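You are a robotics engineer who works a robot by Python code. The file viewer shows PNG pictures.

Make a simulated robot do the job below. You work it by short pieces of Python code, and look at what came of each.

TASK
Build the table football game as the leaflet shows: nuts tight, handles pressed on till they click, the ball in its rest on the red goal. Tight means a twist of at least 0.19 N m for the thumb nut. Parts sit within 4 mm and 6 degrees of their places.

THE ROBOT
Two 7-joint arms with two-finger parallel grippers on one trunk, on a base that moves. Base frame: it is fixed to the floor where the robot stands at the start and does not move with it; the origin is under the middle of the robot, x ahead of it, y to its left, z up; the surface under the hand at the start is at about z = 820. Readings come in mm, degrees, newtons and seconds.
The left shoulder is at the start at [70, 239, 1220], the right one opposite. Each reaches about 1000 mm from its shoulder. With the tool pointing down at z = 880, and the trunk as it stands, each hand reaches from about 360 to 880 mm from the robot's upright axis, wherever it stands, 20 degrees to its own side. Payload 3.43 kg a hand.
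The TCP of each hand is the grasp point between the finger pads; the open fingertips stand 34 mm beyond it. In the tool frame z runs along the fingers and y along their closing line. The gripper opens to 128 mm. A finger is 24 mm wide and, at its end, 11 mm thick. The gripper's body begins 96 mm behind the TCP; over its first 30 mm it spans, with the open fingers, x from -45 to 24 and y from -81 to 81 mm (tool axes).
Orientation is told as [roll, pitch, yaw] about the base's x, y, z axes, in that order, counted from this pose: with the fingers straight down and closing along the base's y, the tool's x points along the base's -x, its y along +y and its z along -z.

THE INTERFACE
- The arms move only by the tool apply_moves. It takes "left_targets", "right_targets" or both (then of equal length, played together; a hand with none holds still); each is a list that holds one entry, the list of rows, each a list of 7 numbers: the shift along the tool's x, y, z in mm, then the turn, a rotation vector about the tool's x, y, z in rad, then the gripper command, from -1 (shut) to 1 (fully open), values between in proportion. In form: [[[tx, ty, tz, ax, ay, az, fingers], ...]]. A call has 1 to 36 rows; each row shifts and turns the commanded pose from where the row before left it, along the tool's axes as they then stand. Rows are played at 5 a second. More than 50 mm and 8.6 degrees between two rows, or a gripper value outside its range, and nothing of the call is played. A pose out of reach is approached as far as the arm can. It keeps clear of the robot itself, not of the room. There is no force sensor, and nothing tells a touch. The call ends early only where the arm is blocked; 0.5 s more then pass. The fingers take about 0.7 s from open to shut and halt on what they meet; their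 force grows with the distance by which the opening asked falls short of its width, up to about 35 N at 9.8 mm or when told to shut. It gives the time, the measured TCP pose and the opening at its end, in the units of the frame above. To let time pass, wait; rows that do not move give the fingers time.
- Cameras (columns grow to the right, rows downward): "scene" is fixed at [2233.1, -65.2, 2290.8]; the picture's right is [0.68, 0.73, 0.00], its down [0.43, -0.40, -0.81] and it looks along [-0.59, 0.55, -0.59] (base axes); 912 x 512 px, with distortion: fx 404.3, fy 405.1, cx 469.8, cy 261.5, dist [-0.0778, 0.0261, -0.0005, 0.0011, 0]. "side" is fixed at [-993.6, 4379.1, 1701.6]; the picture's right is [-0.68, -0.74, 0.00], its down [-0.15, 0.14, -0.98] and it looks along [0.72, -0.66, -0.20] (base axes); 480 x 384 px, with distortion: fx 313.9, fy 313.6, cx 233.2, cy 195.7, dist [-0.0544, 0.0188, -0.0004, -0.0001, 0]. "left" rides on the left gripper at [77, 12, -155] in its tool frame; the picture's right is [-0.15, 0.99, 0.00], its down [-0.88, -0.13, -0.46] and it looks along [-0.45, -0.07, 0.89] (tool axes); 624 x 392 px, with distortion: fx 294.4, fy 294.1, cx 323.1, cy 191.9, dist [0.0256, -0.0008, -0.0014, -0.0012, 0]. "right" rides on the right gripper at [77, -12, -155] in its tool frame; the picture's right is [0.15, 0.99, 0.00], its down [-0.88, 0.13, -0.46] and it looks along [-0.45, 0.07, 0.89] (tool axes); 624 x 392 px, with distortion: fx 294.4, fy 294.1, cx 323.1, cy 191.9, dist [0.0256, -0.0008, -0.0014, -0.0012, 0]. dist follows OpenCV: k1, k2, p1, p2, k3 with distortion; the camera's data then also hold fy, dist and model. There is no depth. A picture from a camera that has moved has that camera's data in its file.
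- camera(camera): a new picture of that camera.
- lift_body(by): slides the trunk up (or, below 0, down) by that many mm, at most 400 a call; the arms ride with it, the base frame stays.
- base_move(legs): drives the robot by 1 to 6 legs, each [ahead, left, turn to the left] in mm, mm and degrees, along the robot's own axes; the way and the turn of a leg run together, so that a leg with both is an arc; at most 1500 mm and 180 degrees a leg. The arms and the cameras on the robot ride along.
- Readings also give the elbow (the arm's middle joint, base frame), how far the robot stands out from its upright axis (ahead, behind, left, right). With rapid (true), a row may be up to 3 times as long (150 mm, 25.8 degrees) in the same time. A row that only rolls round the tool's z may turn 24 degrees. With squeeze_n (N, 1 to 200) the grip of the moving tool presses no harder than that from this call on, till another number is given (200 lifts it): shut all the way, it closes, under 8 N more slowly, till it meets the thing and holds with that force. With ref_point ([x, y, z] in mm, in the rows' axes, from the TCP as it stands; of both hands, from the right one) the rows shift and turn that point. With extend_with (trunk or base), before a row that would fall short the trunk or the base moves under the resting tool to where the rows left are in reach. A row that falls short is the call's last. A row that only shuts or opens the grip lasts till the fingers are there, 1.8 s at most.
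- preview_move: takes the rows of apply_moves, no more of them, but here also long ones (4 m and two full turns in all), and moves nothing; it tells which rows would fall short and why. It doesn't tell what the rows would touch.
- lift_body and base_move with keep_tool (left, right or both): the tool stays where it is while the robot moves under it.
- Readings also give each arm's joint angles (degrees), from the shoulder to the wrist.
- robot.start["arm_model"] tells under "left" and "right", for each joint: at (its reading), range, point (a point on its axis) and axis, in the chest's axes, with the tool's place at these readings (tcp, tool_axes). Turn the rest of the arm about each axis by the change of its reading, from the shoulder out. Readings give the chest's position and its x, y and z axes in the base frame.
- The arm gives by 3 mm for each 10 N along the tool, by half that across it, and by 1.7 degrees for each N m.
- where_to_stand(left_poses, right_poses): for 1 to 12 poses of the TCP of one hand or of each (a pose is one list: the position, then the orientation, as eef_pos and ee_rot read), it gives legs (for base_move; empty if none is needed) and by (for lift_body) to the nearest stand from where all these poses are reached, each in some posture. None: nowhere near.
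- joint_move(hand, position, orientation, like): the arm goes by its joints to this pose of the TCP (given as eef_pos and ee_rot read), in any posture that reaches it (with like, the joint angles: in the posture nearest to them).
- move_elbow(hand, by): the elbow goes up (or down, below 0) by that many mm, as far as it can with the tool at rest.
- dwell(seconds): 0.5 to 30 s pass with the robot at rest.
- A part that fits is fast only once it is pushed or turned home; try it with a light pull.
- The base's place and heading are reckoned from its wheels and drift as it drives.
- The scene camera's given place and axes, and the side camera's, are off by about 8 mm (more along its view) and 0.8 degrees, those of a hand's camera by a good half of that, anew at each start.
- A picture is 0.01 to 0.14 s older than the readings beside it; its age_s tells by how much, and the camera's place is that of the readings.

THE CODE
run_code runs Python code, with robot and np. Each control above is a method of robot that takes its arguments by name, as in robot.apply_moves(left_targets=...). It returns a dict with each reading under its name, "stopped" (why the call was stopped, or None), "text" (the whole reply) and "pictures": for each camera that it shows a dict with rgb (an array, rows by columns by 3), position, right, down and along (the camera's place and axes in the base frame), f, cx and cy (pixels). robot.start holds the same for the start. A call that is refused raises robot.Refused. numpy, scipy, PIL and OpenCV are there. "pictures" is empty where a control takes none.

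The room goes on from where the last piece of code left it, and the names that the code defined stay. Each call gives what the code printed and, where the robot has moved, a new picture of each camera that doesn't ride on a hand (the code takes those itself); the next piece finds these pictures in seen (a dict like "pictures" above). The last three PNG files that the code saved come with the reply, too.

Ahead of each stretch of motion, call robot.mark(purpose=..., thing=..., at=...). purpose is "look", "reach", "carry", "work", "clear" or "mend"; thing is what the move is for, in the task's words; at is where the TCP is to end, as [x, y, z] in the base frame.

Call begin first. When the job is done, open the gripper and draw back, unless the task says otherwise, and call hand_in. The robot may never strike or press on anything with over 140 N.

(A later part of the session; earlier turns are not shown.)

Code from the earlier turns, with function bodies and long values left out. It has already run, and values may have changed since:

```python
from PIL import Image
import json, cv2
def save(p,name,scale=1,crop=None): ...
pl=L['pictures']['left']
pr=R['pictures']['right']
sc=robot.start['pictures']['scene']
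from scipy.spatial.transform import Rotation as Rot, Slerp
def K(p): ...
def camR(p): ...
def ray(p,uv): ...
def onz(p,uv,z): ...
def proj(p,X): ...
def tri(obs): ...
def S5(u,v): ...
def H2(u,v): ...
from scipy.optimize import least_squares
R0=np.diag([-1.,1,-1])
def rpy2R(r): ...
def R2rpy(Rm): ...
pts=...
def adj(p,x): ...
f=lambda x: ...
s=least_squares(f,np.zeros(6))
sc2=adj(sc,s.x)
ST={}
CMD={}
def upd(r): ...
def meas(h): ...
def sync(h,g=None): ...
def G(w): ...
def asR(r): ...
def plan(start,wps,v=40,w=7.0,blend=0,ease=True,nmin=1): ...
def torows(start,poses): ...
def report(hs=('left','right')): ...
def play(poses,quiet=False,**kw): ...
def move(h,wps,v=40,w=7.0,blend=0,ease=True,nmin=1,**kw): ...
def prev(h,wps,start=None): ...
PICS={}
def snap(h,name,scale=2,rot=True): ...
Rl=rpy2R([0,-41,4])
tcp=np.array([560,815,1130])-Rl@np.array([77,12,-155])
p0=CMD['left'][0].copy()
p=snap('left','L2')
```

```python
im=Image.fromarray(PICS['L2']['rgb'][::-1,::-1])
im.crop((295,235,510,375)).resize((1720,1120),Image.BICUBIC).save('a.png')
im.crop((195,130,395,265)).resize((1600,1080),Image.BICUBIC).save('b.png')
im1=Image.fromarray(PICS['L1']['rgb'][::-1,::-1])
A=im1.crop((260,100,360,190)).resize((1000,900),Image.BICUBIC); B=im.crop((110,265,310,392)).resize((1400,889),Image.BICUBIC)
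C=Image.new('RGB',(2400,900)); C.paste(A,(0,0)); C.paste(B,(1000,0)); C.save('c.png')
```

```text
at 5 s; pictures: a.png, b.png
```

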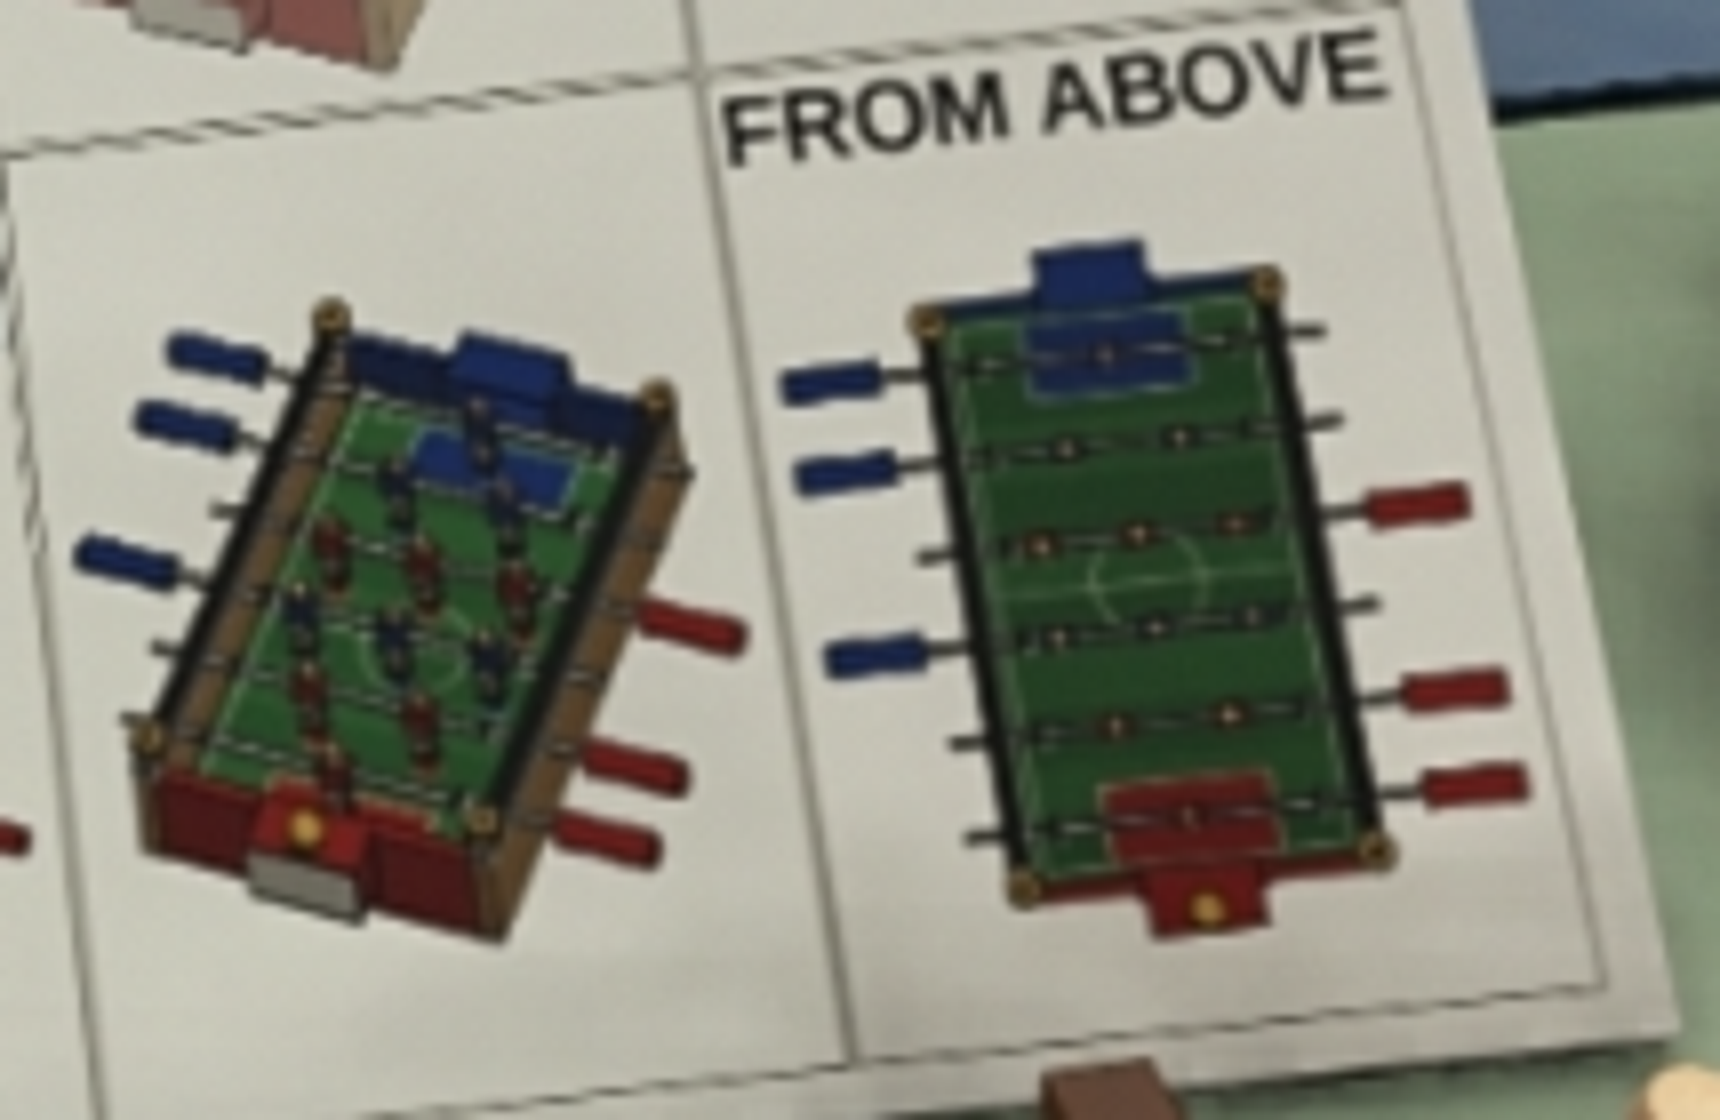

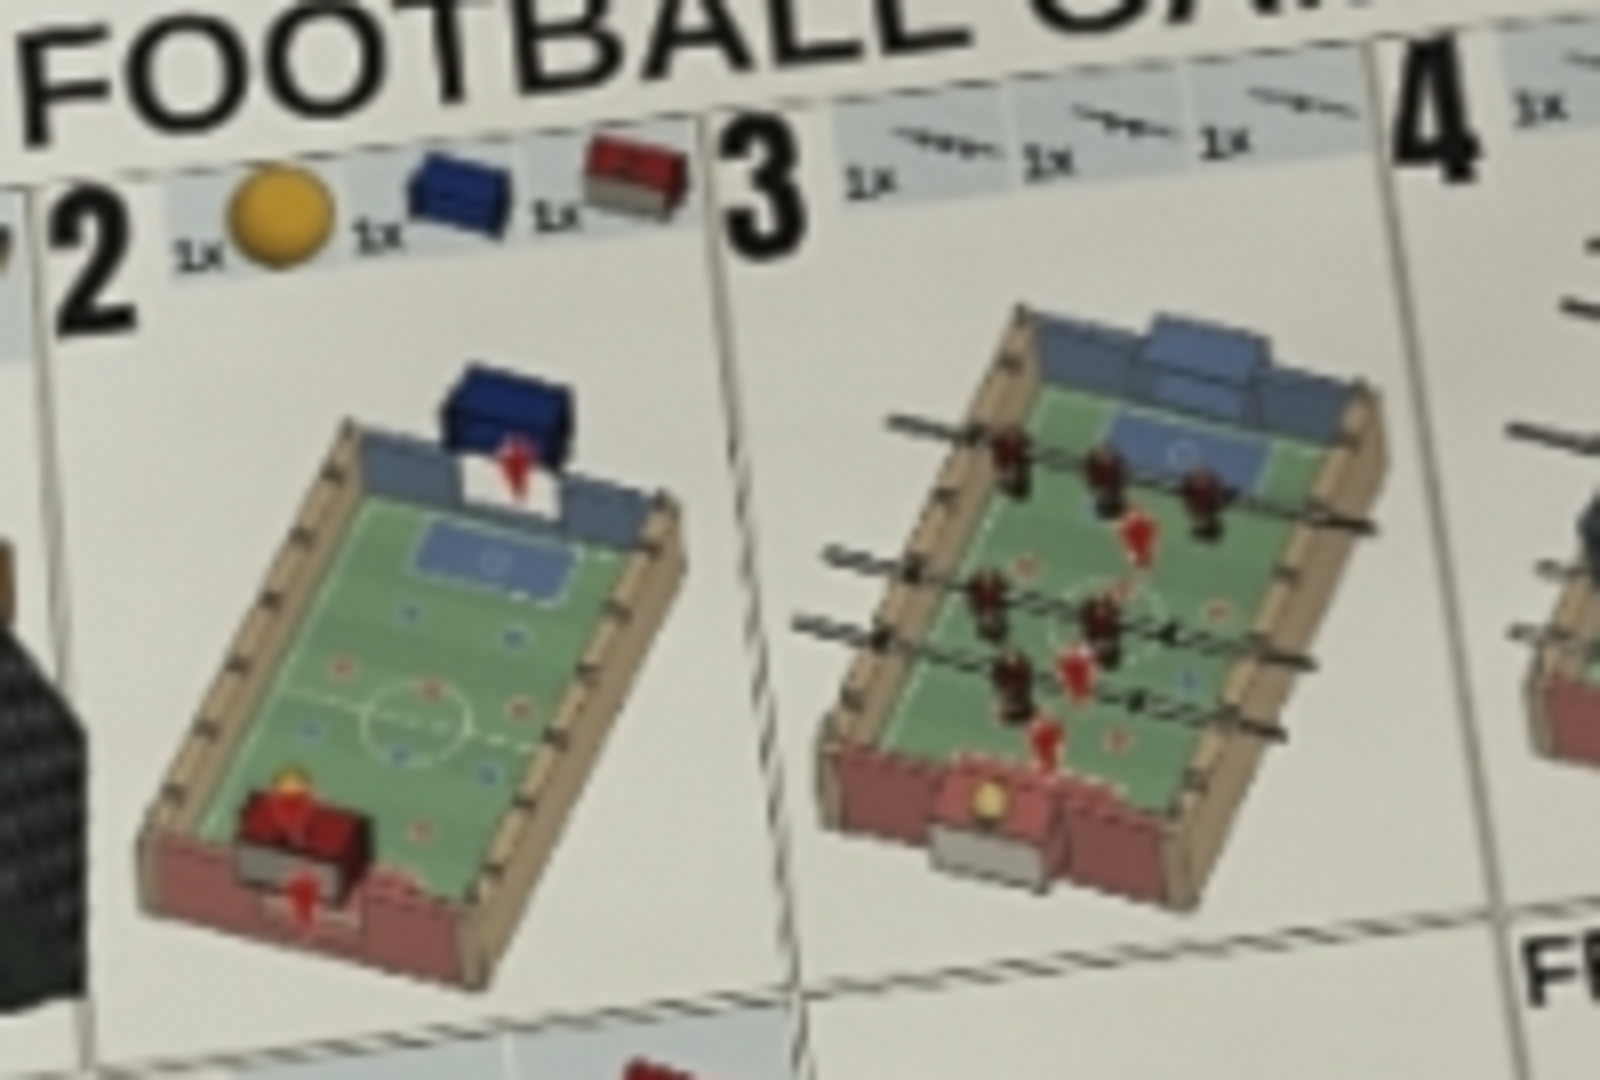

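```python
from PIL import ImageDraw
def zoom(p,box,name='z.png',s=None,marks=None,lines=None,step=10,gain=1.0,gamma=1.0):
    if isinstance(p,str): p=PICS[p]
    x0,y0,x1,y1=[int(v) for v in box]
    if s is None: s=max(1,int(min(1400/(x1-x0),1000/(y1-y0))))
    a=np.clip(((p['rgb']/255.)**gamma)*gain,0,1)
    im=Image.fromarray((a*255).astype(np.uint8)).crop((x0,y0,x1,y1)).resize(((x1-x0)*s,(y1-y0)*s),Image.BICUBIC)
    d=ImageDraw.Draw(im)
    f=lambda uv:((uv[0]-x0+.5)*s-.5,(uv[1]-y0+.5)*s-.5)
    for u in range(-(-x0//step)*step,x1,step):
        X=f((u,0))[0]; d.line([(X,0),(X,6)],fill=(255,255,0)); d.text((X+2,6),str(u),fill=(255,255,0))
    for v in range(-(-y0//step)*step,y1,step):
        Y=f((0,v))[1]; d.line([(0,Y),(6,Y)],fill=(255,255,0)); d.text((8,Y-4),str(v),fill=(255,255,0))
    for m in (marks if marks is not None else []):
        uv=proj(p,m) if len(m)==3 else m
        X,Y=f(uv); d.line([(X-5,Y),(X+5,Y)],fill=(0,255,255)); d.line([(X,Y-5),(X,Y+5)],fill=(0,255,255))
    for ln in (lines if lines is not None else []):
        ln=np.array(ln,float)
        pts=np.concatenate([np.linspace(ln[i],ln[i+1],8) for i in range(len(ln)-1)])
        d.line([f(uv) for uv in proj(p,pts)],fill=(0,255,255),width=1)
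    if name: im.save(name)
    print(name,'box',box,'scale',s)
    return im
def Z(box,s): return lambda u,v:(box[0]+(u+.5)/s-.5,box[1]+(v+.5)/s-.5)
zoom('R0',(290,150,510,320),'a.png'); zoom('R0',(240,15,490,125),'b.png'); zoom('L2',(10,25,130,185),'c.png')
```

```text
a.png box (290, 150, 510, 320) scale 5
b.png box (240, 15, 490, 125) scale 5
c.png box (10, 25, 130, 185) scale 6
at 5 s; pictures: a.png, b.png, c.png
```

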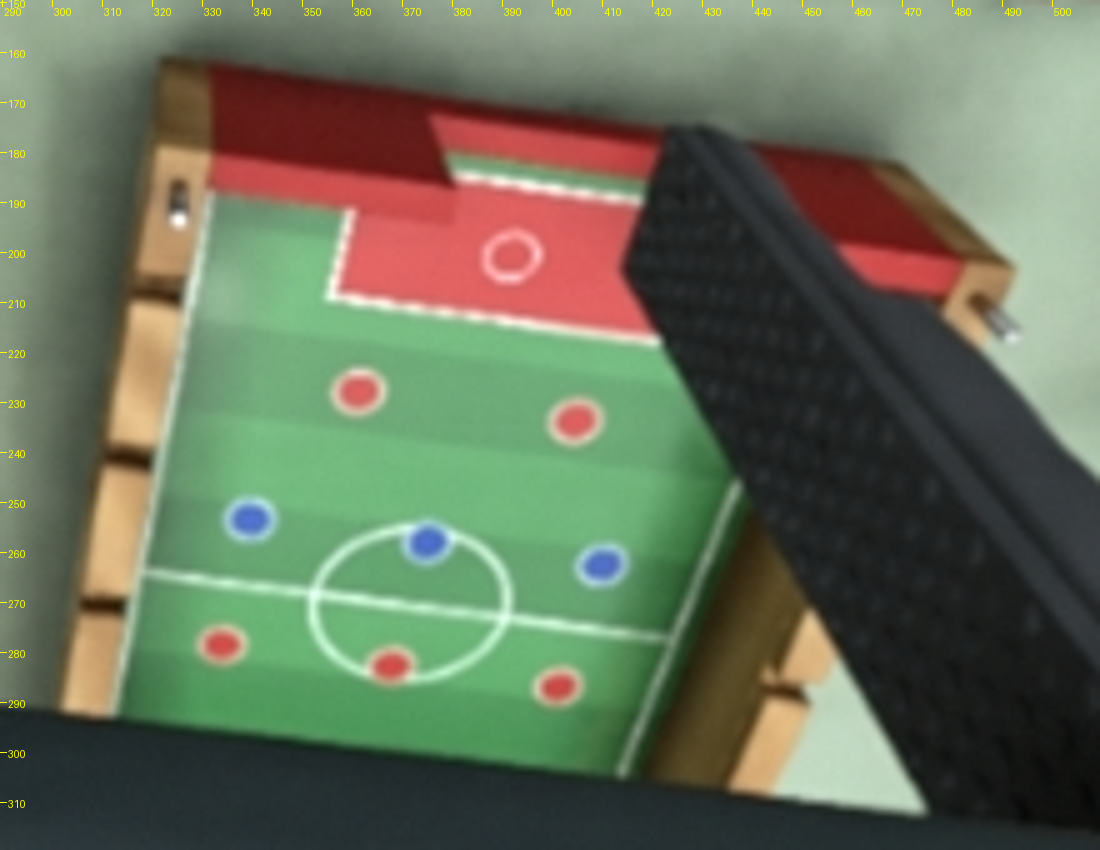

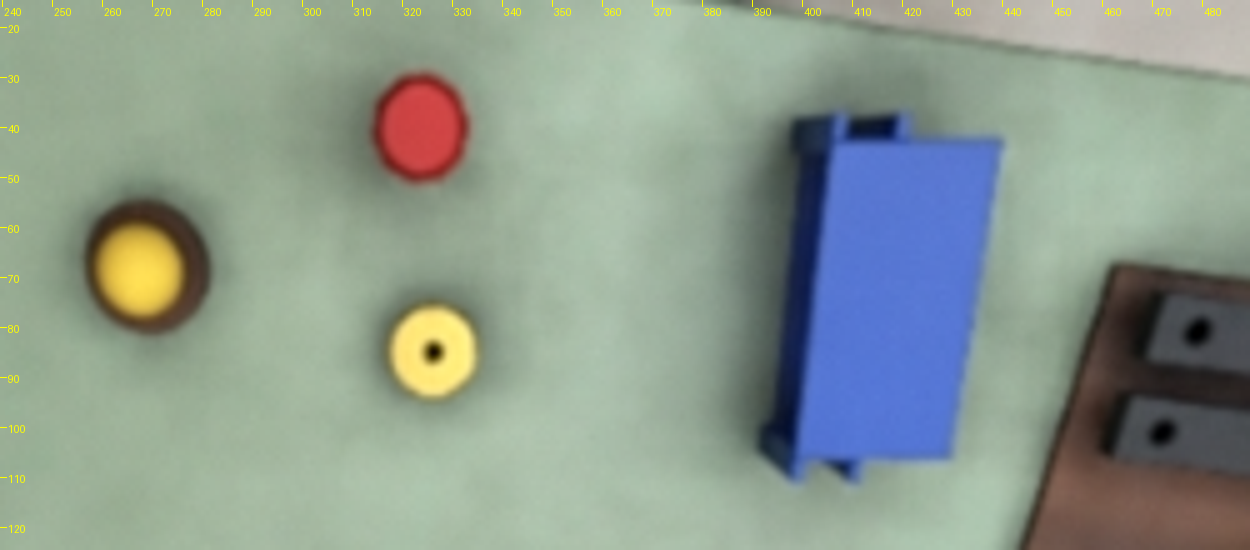

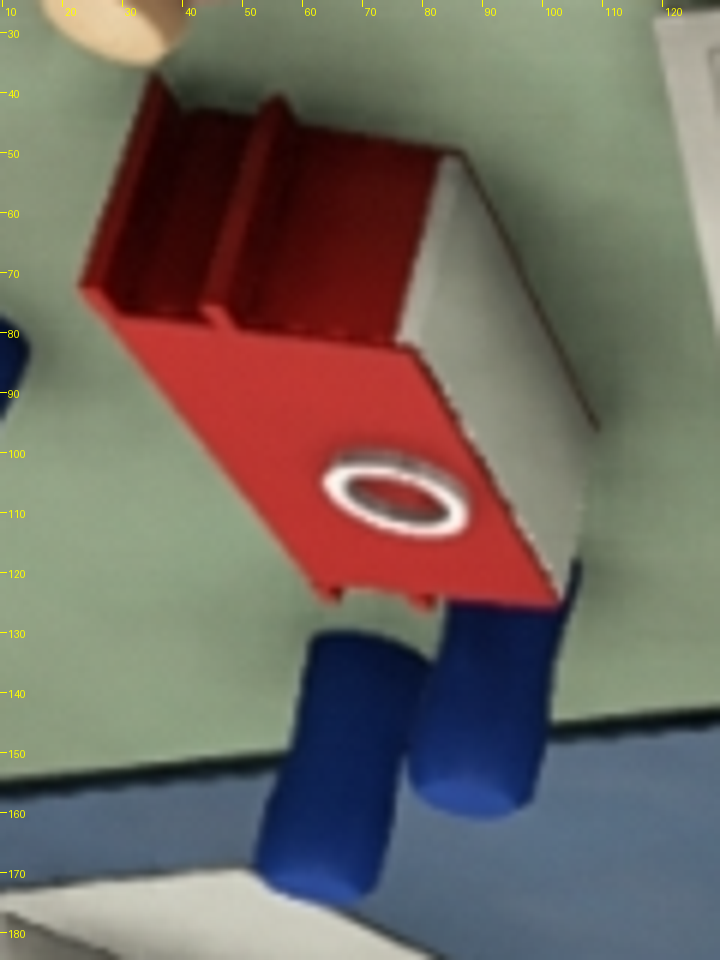

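```python
zoom('L0',(0,0,330,310),'a.png',s=4,gamma=0.7,step=20); zoom('L0',(220,10,500,310),'b.png',s=4,gamma=0.7,step=20); zoom('L1',(0,0,390,270),'c.png',s=4,gamma=0.7,step=20)
```

```text
a.png box (0, 0, 330, 310) scale 4
b.png box (220, 10, 500, 310) scale 4
c.png box (0, 0, 390, 270) scale 4
at 5 s; pictures: a.png, b.png, c.png
```

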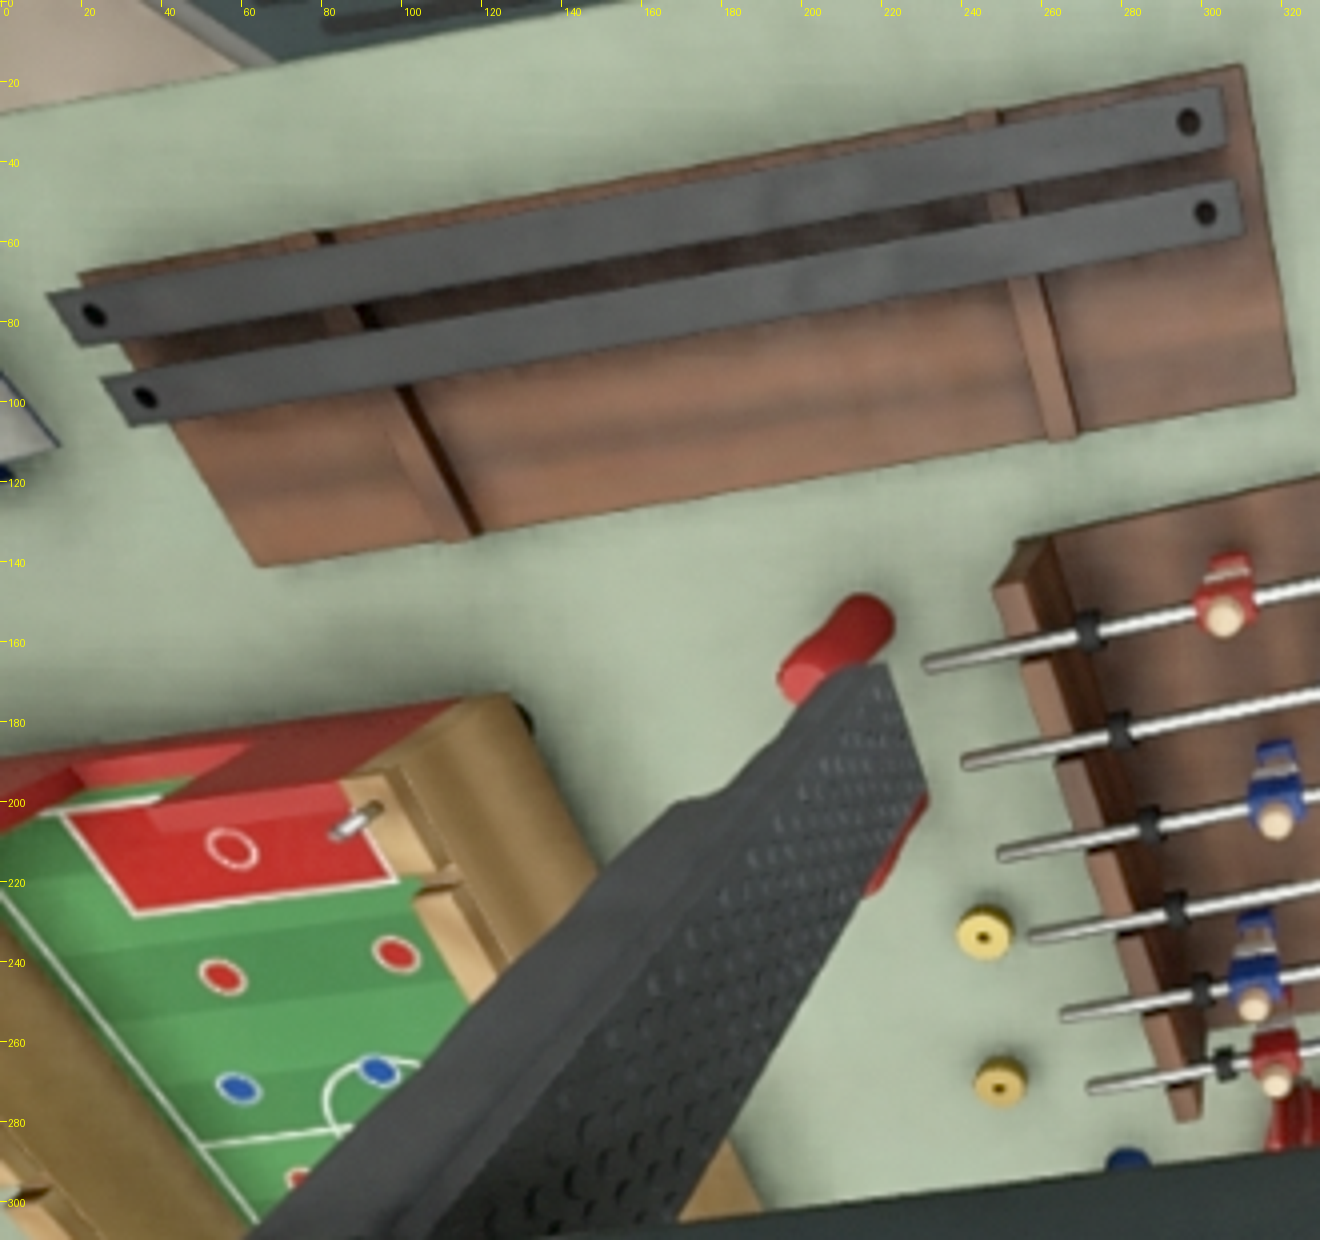

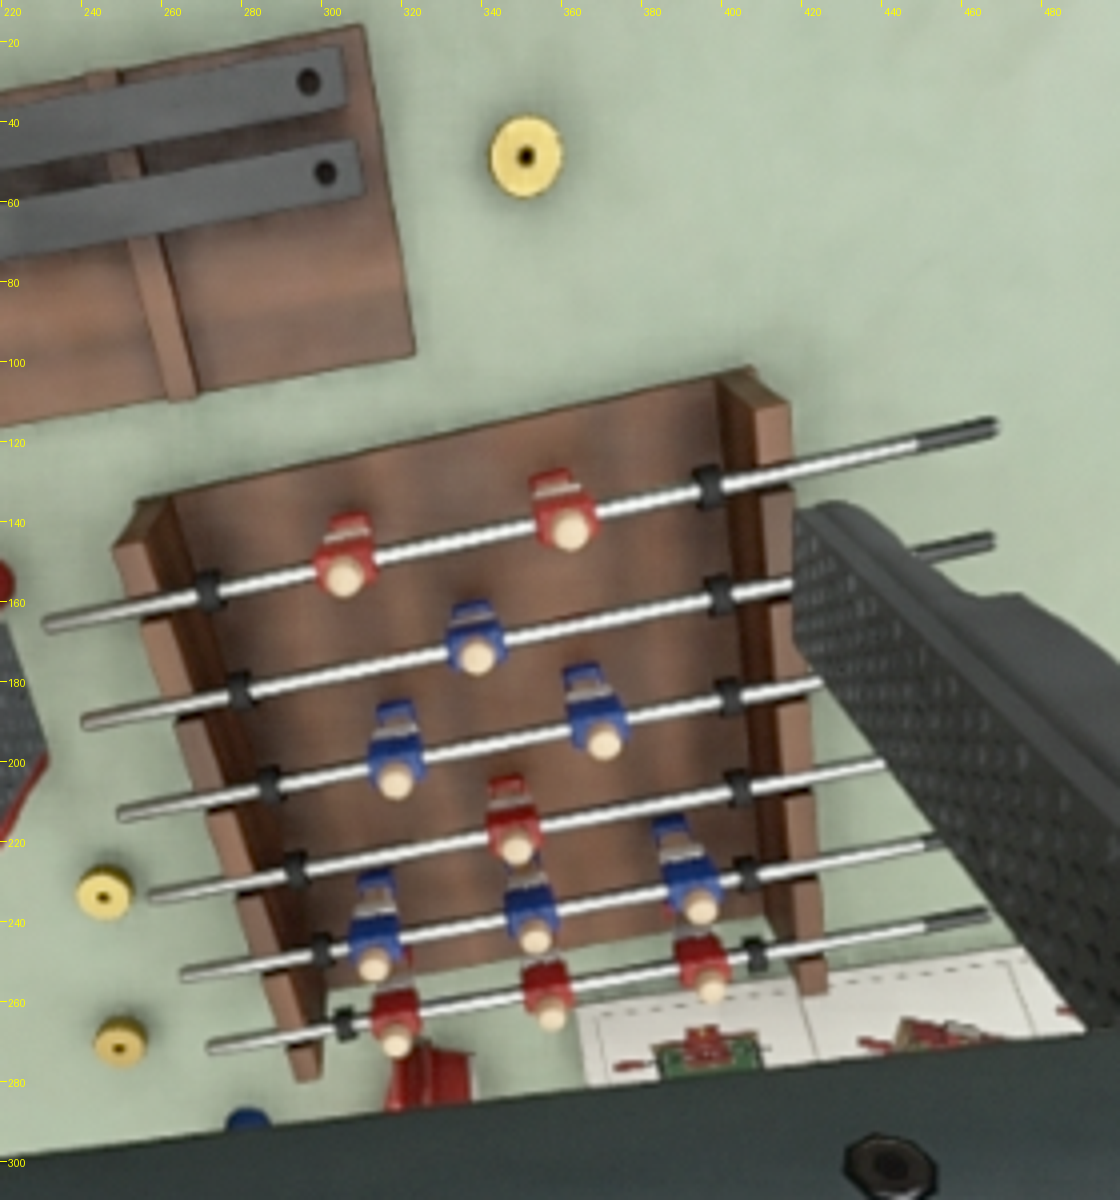

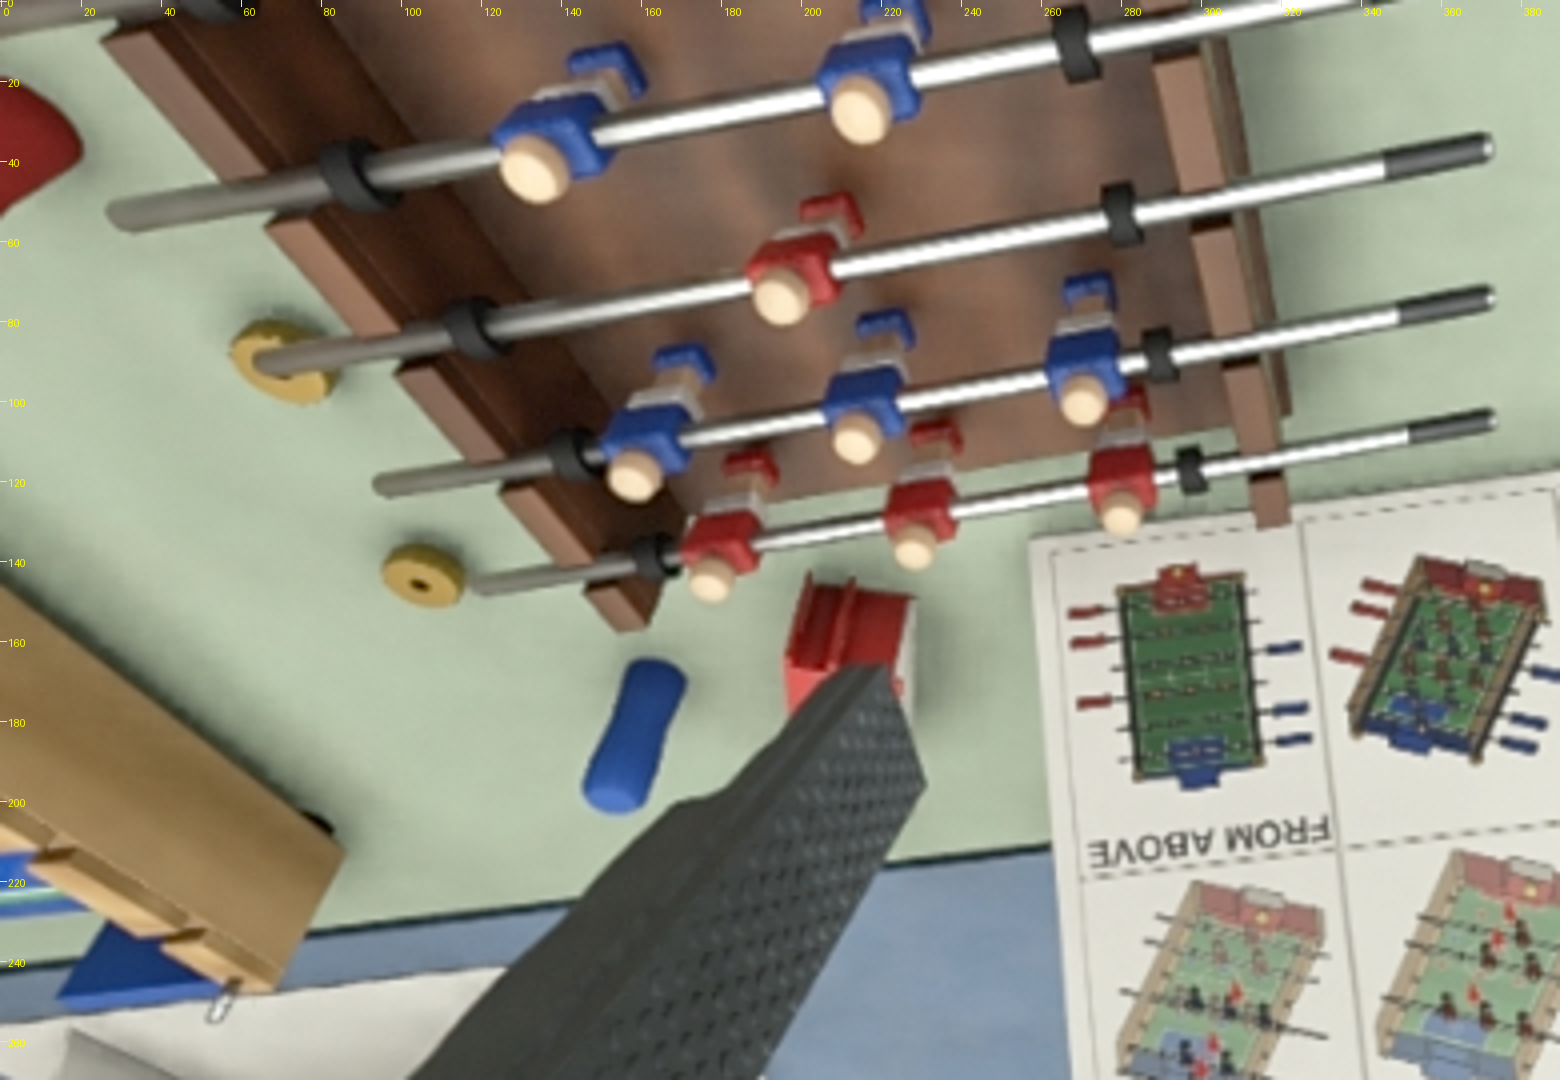

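```python
def grid(ims,name,cols=2):
    W=max(i.width for i in ims);H=max(i.height for i in ims); rows=-(-len(ims)//cols)
    C=Image.new('RGB',(W*cols,H*rows))
    for k,i in enumerate(ims): C.paste(i,((k%cols)*W,(k//cols)*H))
    C.save(name)
ims=[]
for n,cs in (('L1',[(68,346),(174,333),(442,302),(563,290)]),('R0',[(106,299),(220,311),(471,338),(569,350)])):
    for c in cs: ims.append(zoom(n,(c[0]-20,c[1]-20,c[0]+20,c[1]+20),None,s=9,gamma=0.5))
grid(ims,'a.png',4)
grid([zoom('L1',(190,150,250,220),None,s=8,gamma=.6),zoom('L1',(400,120,460,190),None,s=8,gamma=.6),zoom('R0',(190,130,250,200),None,s=8,gamma=.6),zoom('R0',(400,160,460,230),None,s=8,gamma=.6)],'b.png',2)
```

```text
None box (48, 326, 88, 366) scale 9
None box (154, 313, 194, 353) scale 9
None box (422, 282, 462, 322) scale 9
None box (543, 270, 583, 310) scale 9
None box (86, 279, 126, 319) scale 9
None box (200, 291, 240, 331) scale 9
None box (451, 318, 491, 358) scale 9
None box (549, 330, 589, 370) scale 9
None box (190, 150, 250, 220) scale 8
None box (400, 120, 460, 190) scale 8
None box (190, 130, 250, 200) scale 8
None box (400, 160, 460, 230) scale 8
at 5 s; pictures: a.png, b.png
```

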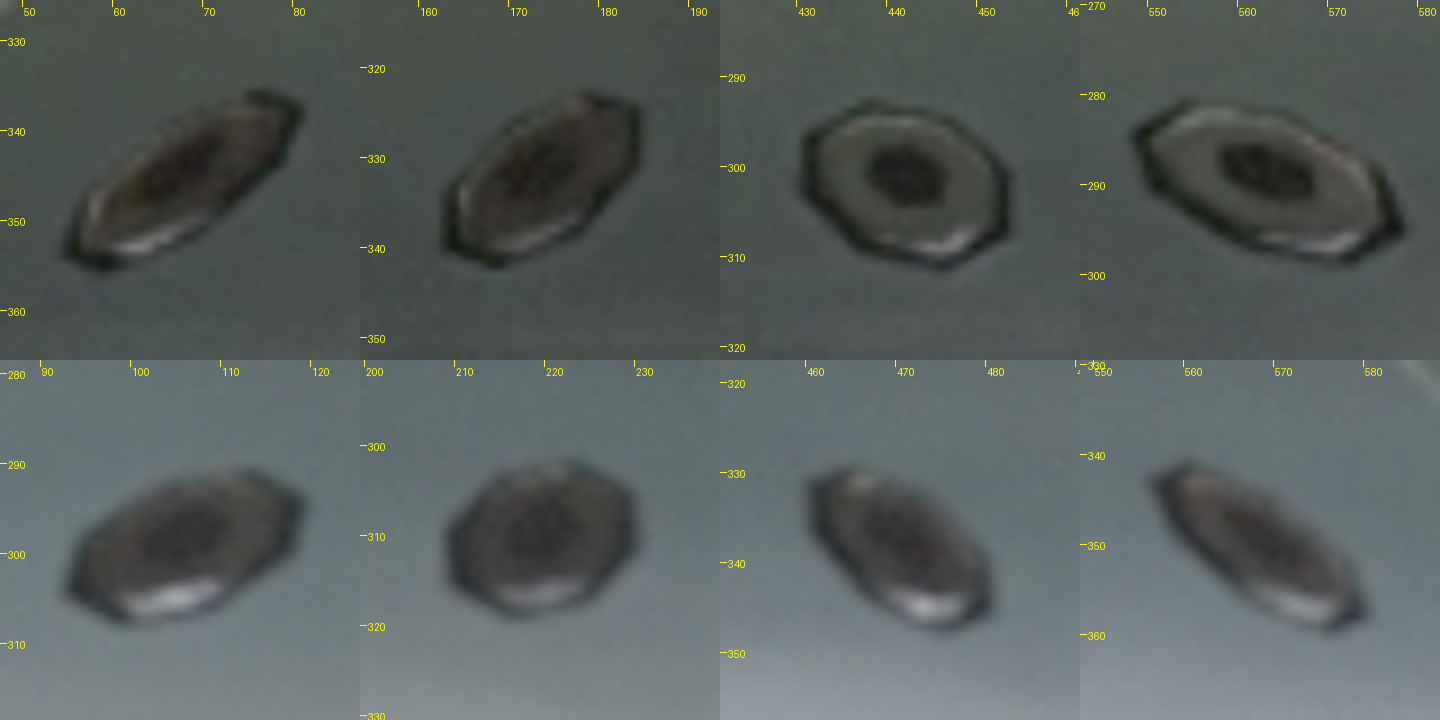

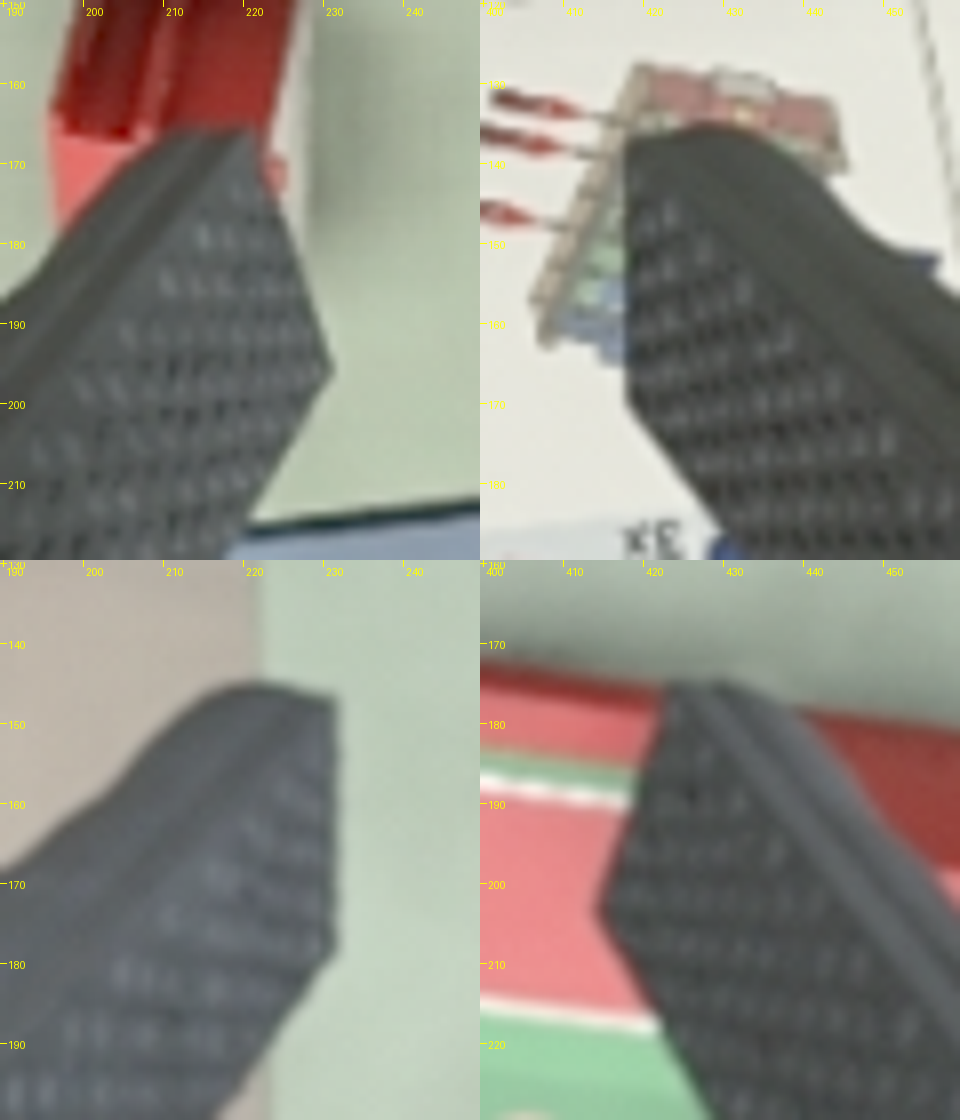

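```python
import scipy.sparse as sp
for n,p in PICS.items():
    t,Rm=p['tcp']; print(n,Rm.T@(p['position']-t),np.round((Rm.T@camR(p)).T.ravel(),4).tolist())
NOM={}
for h in('left','right'):
    ps=[p for p in PICS.values() if p.get('hand')==h]
    NOM[h]=(np.mean([p['tcp'][1].T@(p['position']-p['tcp'][0]) for p in ps],0),Rot.from_matrix([p['tcp'][1].T@camR(p) for p in ps]).mean().as_matrix())
for p in PICS.values(): p['raw']=(np.array(p['position']),camR(p))
OBS={}
def ob(name,pic,uv): OBS.setdefault(name,{})[pic]=np.array(uv,float)
za=Z((0,0),4); zb=Z((220,10),4); zr=Z((290,150),5); zq=Z((240,15),5); z2=Z((10,25),6)
for n,a,b in [('c_red',(232,849),(511,256)),('d2l',(395,955),(576,421)),('d2r',(223,977),(358,391)),('b3r',(238,1089),(250,519)),('b3m',(379,1071),(427,542)),('box_r',(135,914),(332,296))]:
    ob(n,'L0',za(*a)); ob(n,'R0',zr(*b))
ob('stud_nl_top','L0',za(339,833)); ob('stud_nl_top','R0',zr(1010,334))
ob('s1a','L0',za(94,315)); ob('s1a','R0',zq(1198,331)); ob('s2a','L0',za(145,398)); ob('s2a','R0',zq(1162,432))
for n,a,b in [('hB2a',(395,783),(536,175)),('hB2b',(604,743),(861,115)),('hR1',(516,849),(781,299)),('hB3a',(374,967),(635,478)),('hB3b',(535,940),(856,442)),('hB3c',(702,909),(1083,404)),('hR3a',(396,1044),(710,583)),('hR3b',(551,1018),(913,551)),('hR3c',(712,990),(1121,518)),
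   ('cB2a',(269,786),(361,177)),('cB2b',(729,696),(1076,43)),('cR1a',(296,873),(479,329)),('cR1b',(740,790),(1122,214)),('cB3a',(321,951),(571,455)),('cB3b',(746,875),(1158,355)),('cR3a',(345,1025),(652,559)),('cR3b',(756,955),(1191,470)),('nut4',(119,1048),(420,584)),('eR3b',(989,913),(1491,419))]:
    ob(n,'L0',zb(*a)); ob(n,'L1',za(*b))
ob('rg_bf','L1',za(809,573)); ob('rg_bf','L2',z2(153,71)); ob('rg_bb','L1',za(916,597)); ob('rg_bb','L2',z2(465,150)); ob('rg_tf','L1',za(785,655)); ob('rg_tf','L2',z2(79,286))
def gmask(p):
    h=p['hand']; m=np.ones((392,624),np.uint8)*255
    poly=[(0,305),(60,300),(160,190),(205,158),(228,158),(238,198),(178,295),(478,262),(410,175),(410,128),(438,128),(490,160),(624,245),(624,392),(0,392)]
    if h=='right': poly=[(0,255),(70,245),(165,162),(212,137),(240,140),(240,182),(175,270),(465,303),(406,206),(417,166),(440,166),(490,205),(590,305),(624,310),(624,392),(0,392)]
    cv2.fillPoly(m,[np.array(poly,np.int32)],0); return m
sift=cv2.SIFT_create(contrastThreshold=0.02)
def feats(n):
    p=PICS[n]
    if 'kp' not in p:
        g=cv2.resize(cv2.cvtColor(p['rgb'],cv2.COLOR_RGB2GRAY),None,fx=2,fy=2,interpolation=cv2.INTER_CUBIC)
        k,d=sift.detectAndCompute(g,cv2.resize(gmask(p),None,fx=2,fy=2,interpolation=cv2.INTER_NEAREST))
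        p['kp']=(np.array([q.pt for q in k])+.25)/2-.5; p['des']=d
    return p['kp'],p['des']
def automatch(a,b,tol=4,zr=(780,1150)):
    ka,da=feats(a);kb,db=feats(b); c=0; seen_=set()
    for m,m2 in cv2.BFMatcher().knnMatch(da,db,k=2):
        if m.distance<0.7*m2.distance:
            key=tuple(ka[m.queryIdx].round(0))
            if key in seen_: continue
            X,e=tri([(PICS[a],ka[m.queryIdx]),(PICS[b],kb[m.trainIdx])])
            if max(e)<tol and zr[0]<X[2]<zr[1]:
                seen_.add(key); n=f'auto_{a}_{b}_{m.queryIdx}'; ob(n,a,ka[m.queryIdx]); ob(n,b,kb[m.trainIdx]); c+=1
    print(a,b,c)
automatch('L1','L2')
SCR={'left':[(67.5,344.3),(173.4,331.3),(442.2,301.0),(563.2,288.5)],'right':[(106.3,298.3),(219.8,309.3),(470.8,337.6),(568.5,349.3)]}
TIP=[('left',128.4,-1,1,(221.2,165.5)),('left',128.4,-1,-1,(231.3,196.0)),('left',128.4,1,1,(417.7,137.5)),('left',128.4,1,-1,(417.8,169.8)),
     ('right',128.1,-1,1,(231.6,146.6)),('right',128.1,-1,-1,(231.7,178.7)),('right',128.1,1,1,(423.0,175.0)),('right',128.1,1,-1,(413.8,203.5))]
INTR={k:pl[k] for k in('f','fy','cx','cy','dist')}
def fproj(c,Rm,X):
    Xc=(X-c)@Rm; x=Xc[...,0]/Xc[...,2]; y=Xc[...,1]/Xc[...,2]; r2=x*x+y*y; k1,k2,p1,p2,_=INTR['dist']
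    f=1+k1*r2+k2*r2*r2
    return np.stack([INTR['f']*(x*f+2*p1*x*y+p2*(r2+2*x*x))+INTR['cx'],INTR['fy']*(y*f+p1*(r2+2*y*y)+2*p2*x*y)+INTR['cy']],-1)
def rv(v): return Rot.from_rotvec(np.radians(v)).as_matrix()
MNT={'left':np.zeros(6),'right':np.zeros(6)}; GEO=np.array([24,24,-105,-105,30,55,12,34.])
def mount(h,m=None):
    m=MNT[h] if m is None else m
    return NOM[h][0]+m[:3], NOM[h][1]@rv(m[3:])
def setcam(p,e=np.zeros(6)):
    c,Rm=mount(p['hand']); t,Rt=p['tcp']; Rt=rv(e[3:])@Rt
    p['position']=t+e[:3]+Rt@c; p['right'],p['down'],p['along']=(Rt@Rm).T
PTS={}
def BA(pics=None,verbose=True,sp_=0.4,sr=0.1):
    global GEO
    names=[n for n,o in OBS.items() if len([k for k in o if pics is None or k in pics])>=2]
    pn=sorted({k for n in names for k in OBS[n] if pics is None or k in pics})
    X0=np.array([tri([(PICS[k],uv) for k,uv in OBS[n].items() if k in pn])[0] for n in names])
    per={k:([i for i,n in enumerate(names) if k in OBS[n]]) for k in pn}
    uvs={k:np.array([OBS[names[i]][k] for i in per[k]]) for k in pn}
    o1=20;o2=o1+6*len(pn)
    def res(x):
        m={'left':x[:6],'right':x[6:12]};g=x[12:20];X=x[o2:].reshape(-1,3);r=[]
        M={h:mount(h,m[h]) for h in m}
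        for h in m:
            r.append(m[h][:3]/3.);r.append(m[h][3:]/0.4)
            P=np.array([[g[1],-g[5],g[3]],[g[0],-g[4],g[2]],[g[0],g[4],g[2]],[g[1],g[5],g[3]]])
            r.append(((fproj(*M[h],P)-np.array(SCR[h]))/0.4).ravel())
        for h,w,sy,sx,uv in TIP: r.append((fproj(*M[h],np.array([sx*g[6],sy*w/2,g[7]]))-uv)/0.6)
        r.append([(g[0]-g[1])/.2,(g[2]-g[3])/.2,(g[0]-24)/2,(g[6]-12)/1,(g[7]-34)/1.])
        for j,k in enumerate(pn):
            e=x[o1+6*j:o1+6*j+6];p=PICS[k];t,Rt=p['tcp'];Rt=rv(e[3:])@Rt;c,Rm=M[p['hand']]
            r.append(e[:3]/sp_);r.append(e[3:]/sr)
            d=(fproj(t+e[:3]+Rt@c,Rt@Rm,X[per[k]])-uvs[k])/0.4
            nn=np.linalg.norm(d,axis=1,keepdims=True); r.append((d*np.sqrt(np.log1p(nn**2/4)*4)/np.maximum(nn,1e-9)).ravel())
        return np.concatenate(r)
    x0=np.r_[MNT['left'],MNT['right'],GEO,np.zeros(6*len(pn)),X0.ravel()]
    s=least_squares(res,x0,x_scale='jac',max_nfev=60)
    x=s.x;MNT['left']=x[:6];MNT['right']=x[6:12];GEO=x[12:20]
    sd=np.sqrt(np.diag(np.linalg.pinv(s.jac.T@s.jac)))
    for p in PICS.values():
        if 'hand' in p: setcam(p)
    for j,k in enumerate(pn): setcam(PICS[k],x[o1+6*j:o1+6*j+6])
    for n,X in zip(names,x[o2:].reshape(-1,3)): PTS[n]=X
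    with np.printoptions(precision=2):
        print('L',x[:6],'sd',sd[:6]);print('R',x[6:12],'sd',sd[6:12]);print('geo',GEO,'cost',s.cost,len(s.fun),'grip res',s.fun[6:14],s.fun[20:44])
        for j,k in enumerate(pn): print(k,len(per[k]),x[o1+6*j:o1+6*j+6],'rms',np.sqrt(np.median(np.sum((proj(PICS[k],x[o2:].reshape(-1,3)[per[k]])-uvs[k])**2,1))).round(2))
    if verbose:
        for n in names:
            if not n.startswith('auto'): print(n,PTS[n],np.round([np.linalg.norm(proj(PICS[k],PTS[n])-uv) for k,uv in OBS[n].items() if k in pn],1))
BA()
```

```text
L0 [  76.9   10.8 -156.2] [-0.1463, 0.9892, 0.0029, -0.8806, -0.1289, -0.4559, -0.4506, -0.0693, 0.89]
R0 [  77.4  -11.4 -154.7] [0.1492, 0.9888, -0.0008, -0.8803, 0.1325, -0.4555, -0.4503, 0.0687, 0.8903]
L1 [  77.4    9.8 -155.2] [-0.1483, 0.9889, -0.0006, -0.8802, -0.1323, -0.4558, -0.4509, -0.0671, 0.8901]
L2 [  77.3    9.7 -155.3] [-0.1454, 0.9894, -0.0025, -0.8803, -0.1305, -0.4562, -0.4517, -0.0641, 0.8899]
L1 L2 224
L [-1.75  1.12  6.99 -0.36  0.49  0.23] sd [0.54 0.29 0.97 0.17 0.09 0.06]
R [ 1.93 -2.89  3.05  0.52 -0.14 -0.24] sd [0.56 0.41 0.97 0.18 0.12 0.07]
geo [  23.7    23.72 -104.67 -104.67   29.04   52.83   11.36   32.59] cost 87.78869286690879 1093 grip res [ 0.07  0.14 -0.09  0.05 -0.04 -0.27 -0.16  0.09] [-0.19 -0.28  0.03  0.59  0.06 -0.38 -0.    0.06  0.23  0.11  0.18 -0.63  0.53 -0.27  0.17  0.39  0.99  0.43  0.09 -0.3   0.05 -0.46 -0.78  0.38]
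L0 28 [-0.03 -0.02 -0.02 -0.05  0.04  0.01] rms 0.09
L1 246 [ 0.27  0.05  0.37 -0.06  0.13 -0.11] rms 0.12
L2 227 [-0.19 -0.03 -0.25  0.07 -0.2   0.11] rms 0.08
R0 9 [-0.04  0.   -0.1  -0.02  0.03  0.  ] rms 0.05
c_red [579.7 109.1 846.9] [0. 0.]
d2l [641.3 148.9 848. ] [0. 0.]
d2r [641.5  69.  847. ] [0. 0.]
b3r [703.4  40.7 847.6] [0. 0.]
b3m [703.8 108.7 847.3] [0.1 0.1]
box_r [604.2  51.9 847.2] [0.1 0.1]
stud_nl_top [544.9 231.  923.5] [0.1 0.1]
s1a [375.6 181.5 846. ] [0.1 0.1]
s2a [403.  181.9 846.2] [0.1 0.1]
hB2a [605.9 552.9 897. ] [0.2 0.1]
hB2b [600.2 633.6 897.7] [0.2 0.1]
hR1 [642.4 595.8 897.3] [0.1 0.1]
hB3a [691.2 530.8 898.3] [0. 0.]
hB3b [686.8 598.7 898.9] [0.2 0.1]
hB3c [681.8 667.2 899.5] [0.2 0.1]
hR3a [732.2 533.8 900.2] [0.1 0.1]
hR3b [728.3 601.3 899.9] [0.2 0.1]
hR3c [723.5 669.7 900.5] [0.1 0. ]
cB2a [609.4 501.1 879.5] [0.1 0. ]
cB2b [596.5 684.7 880.7] [0.2 0.1]
cR1a [650.7 504.3 880.8] [0.4 0.2]
cR1b [636.8 687.5 883.9] [0.2 0.1]
cB3a [690.7 507.6 883.9] [0.1 0. ]
cB3b [679.7 689.4 882.5] [0.1 0.1]
cR3a [732.  510.8 884.8] [0.1 0.1]
cR3b [721.3 692.7 883.5] [0.2 0.2]
nut4 [772.5 386.4 834.3] [0. 0.]
eR3b [713.4 789.5 885. ] [0.2 0.1]
rg_bf [800.  522.2 816.7] [0.8 0.3]
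rg_bb [823.1 558.5 813.9] [0.1 0.1]
rg_tf [799.  522.7 867. ] [0.2 0.1]
at 5 s; pictures: none, as the robot has not moved
```

```python
def tcp_from_cam(p):
    c,Rc=p['raw']; n=NOM[p['hand']]; Rt=Rc@n[1].T; return c-Rt@n[0],Rt
for n,p in PICS.items():
    p['read']=p['tcp']; p['tcp']=tcp_from_cam(p)
    print(n,p['tcp'][0]-p['read'][0],np.degrees(Rot.from_matrix(p['tcp'][1]@p['read'][1].T).as_rotvec()).round(2).tolist())
BA(verbose=False)
a=robot.camera(camera='left'); print(a.keys(),a['pictures']['left']['position'].tolist(),PICS['L2']['raw'][0].tolist(),a['pictures']['left']['along'].tolist(),PICS['L2']['raw'][1][:,2].tolist())
a=robot.camera(camera='right'); print(a['pictures']['right']['position'].tolist(),PICS['R0']['raw'][0].tolist(),ST['right_eef_pos'],ST['right_ee_rot'])
```

```text
L0 [0.2 0.3 0.6] [-0.17, 0.03, 0.02]
R0 [-0.  0.  0.] [0.0, 0.0, 0.0]
L1 [-0.  -0.3 -0.4] [0.07, 0.01, -0.07]
L2 [ 0.2  0.1 -0.2] [0.06, -0.03, 0.15]
L [-1.74  1.05  7.   -0.35  0.51  0.22] sd [0.54 0.29 0.97 0.17 0.09 0.06]
R [ 1.95 -2.89  3.09  0.5  -0.14 -0.24] sd [0.56 0.41 0.97 0.18 0.12 0.07]
geo [  23.77   23.78 -104.69 -104.7    29.     52.78   11.36   32.61] cost 86.70922011382908 1093 grip res [-0.03  0.16 -0.01  0.04  0.09 -0.3  -0.19  0.06] [-0.17 -0.28  0.09  0.6   0.06 -0.35 -0.05  0.09  0.15  0.16  0.08 -0.57  0.44 -0.14  0.06  0.51  0.94  0.32  0.04 -0.4   0.02 -0.53 -0.82  0.31]
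L0 28 [-0.07 -0.03 -0.15  0.01  0.07 -0.02] rms 0.06
L1 246 [ 0.31  0.12  0.49 -0.09  0.09  0.01] rms 0.12
L2 227 [-0.2  -0.1  -0.33  0.08 -0.18  0.03] rms 0.08
R0 9 [-0.04  0.   -0.02 -0.01  0.01  0.01] rms 0.01
dict_keys(['stopped', 'text', 'taken', 'pictures']) [558.7, 810.5, 1129.9] [558.7, 810.5, 1129.9] [0.9263, 0.0022, -0.3767] [0.9263271224389714, 0.0022318608834746147, -0.37671352647725814]
[363.4, -37.6, 1293.9] [363.4, -37.4, 1293.6] [440.7, -26.7, 1139.1] [-0.1, 0.1, -0.1]
at 5 s; pictures: none, as the robot has not moved
```

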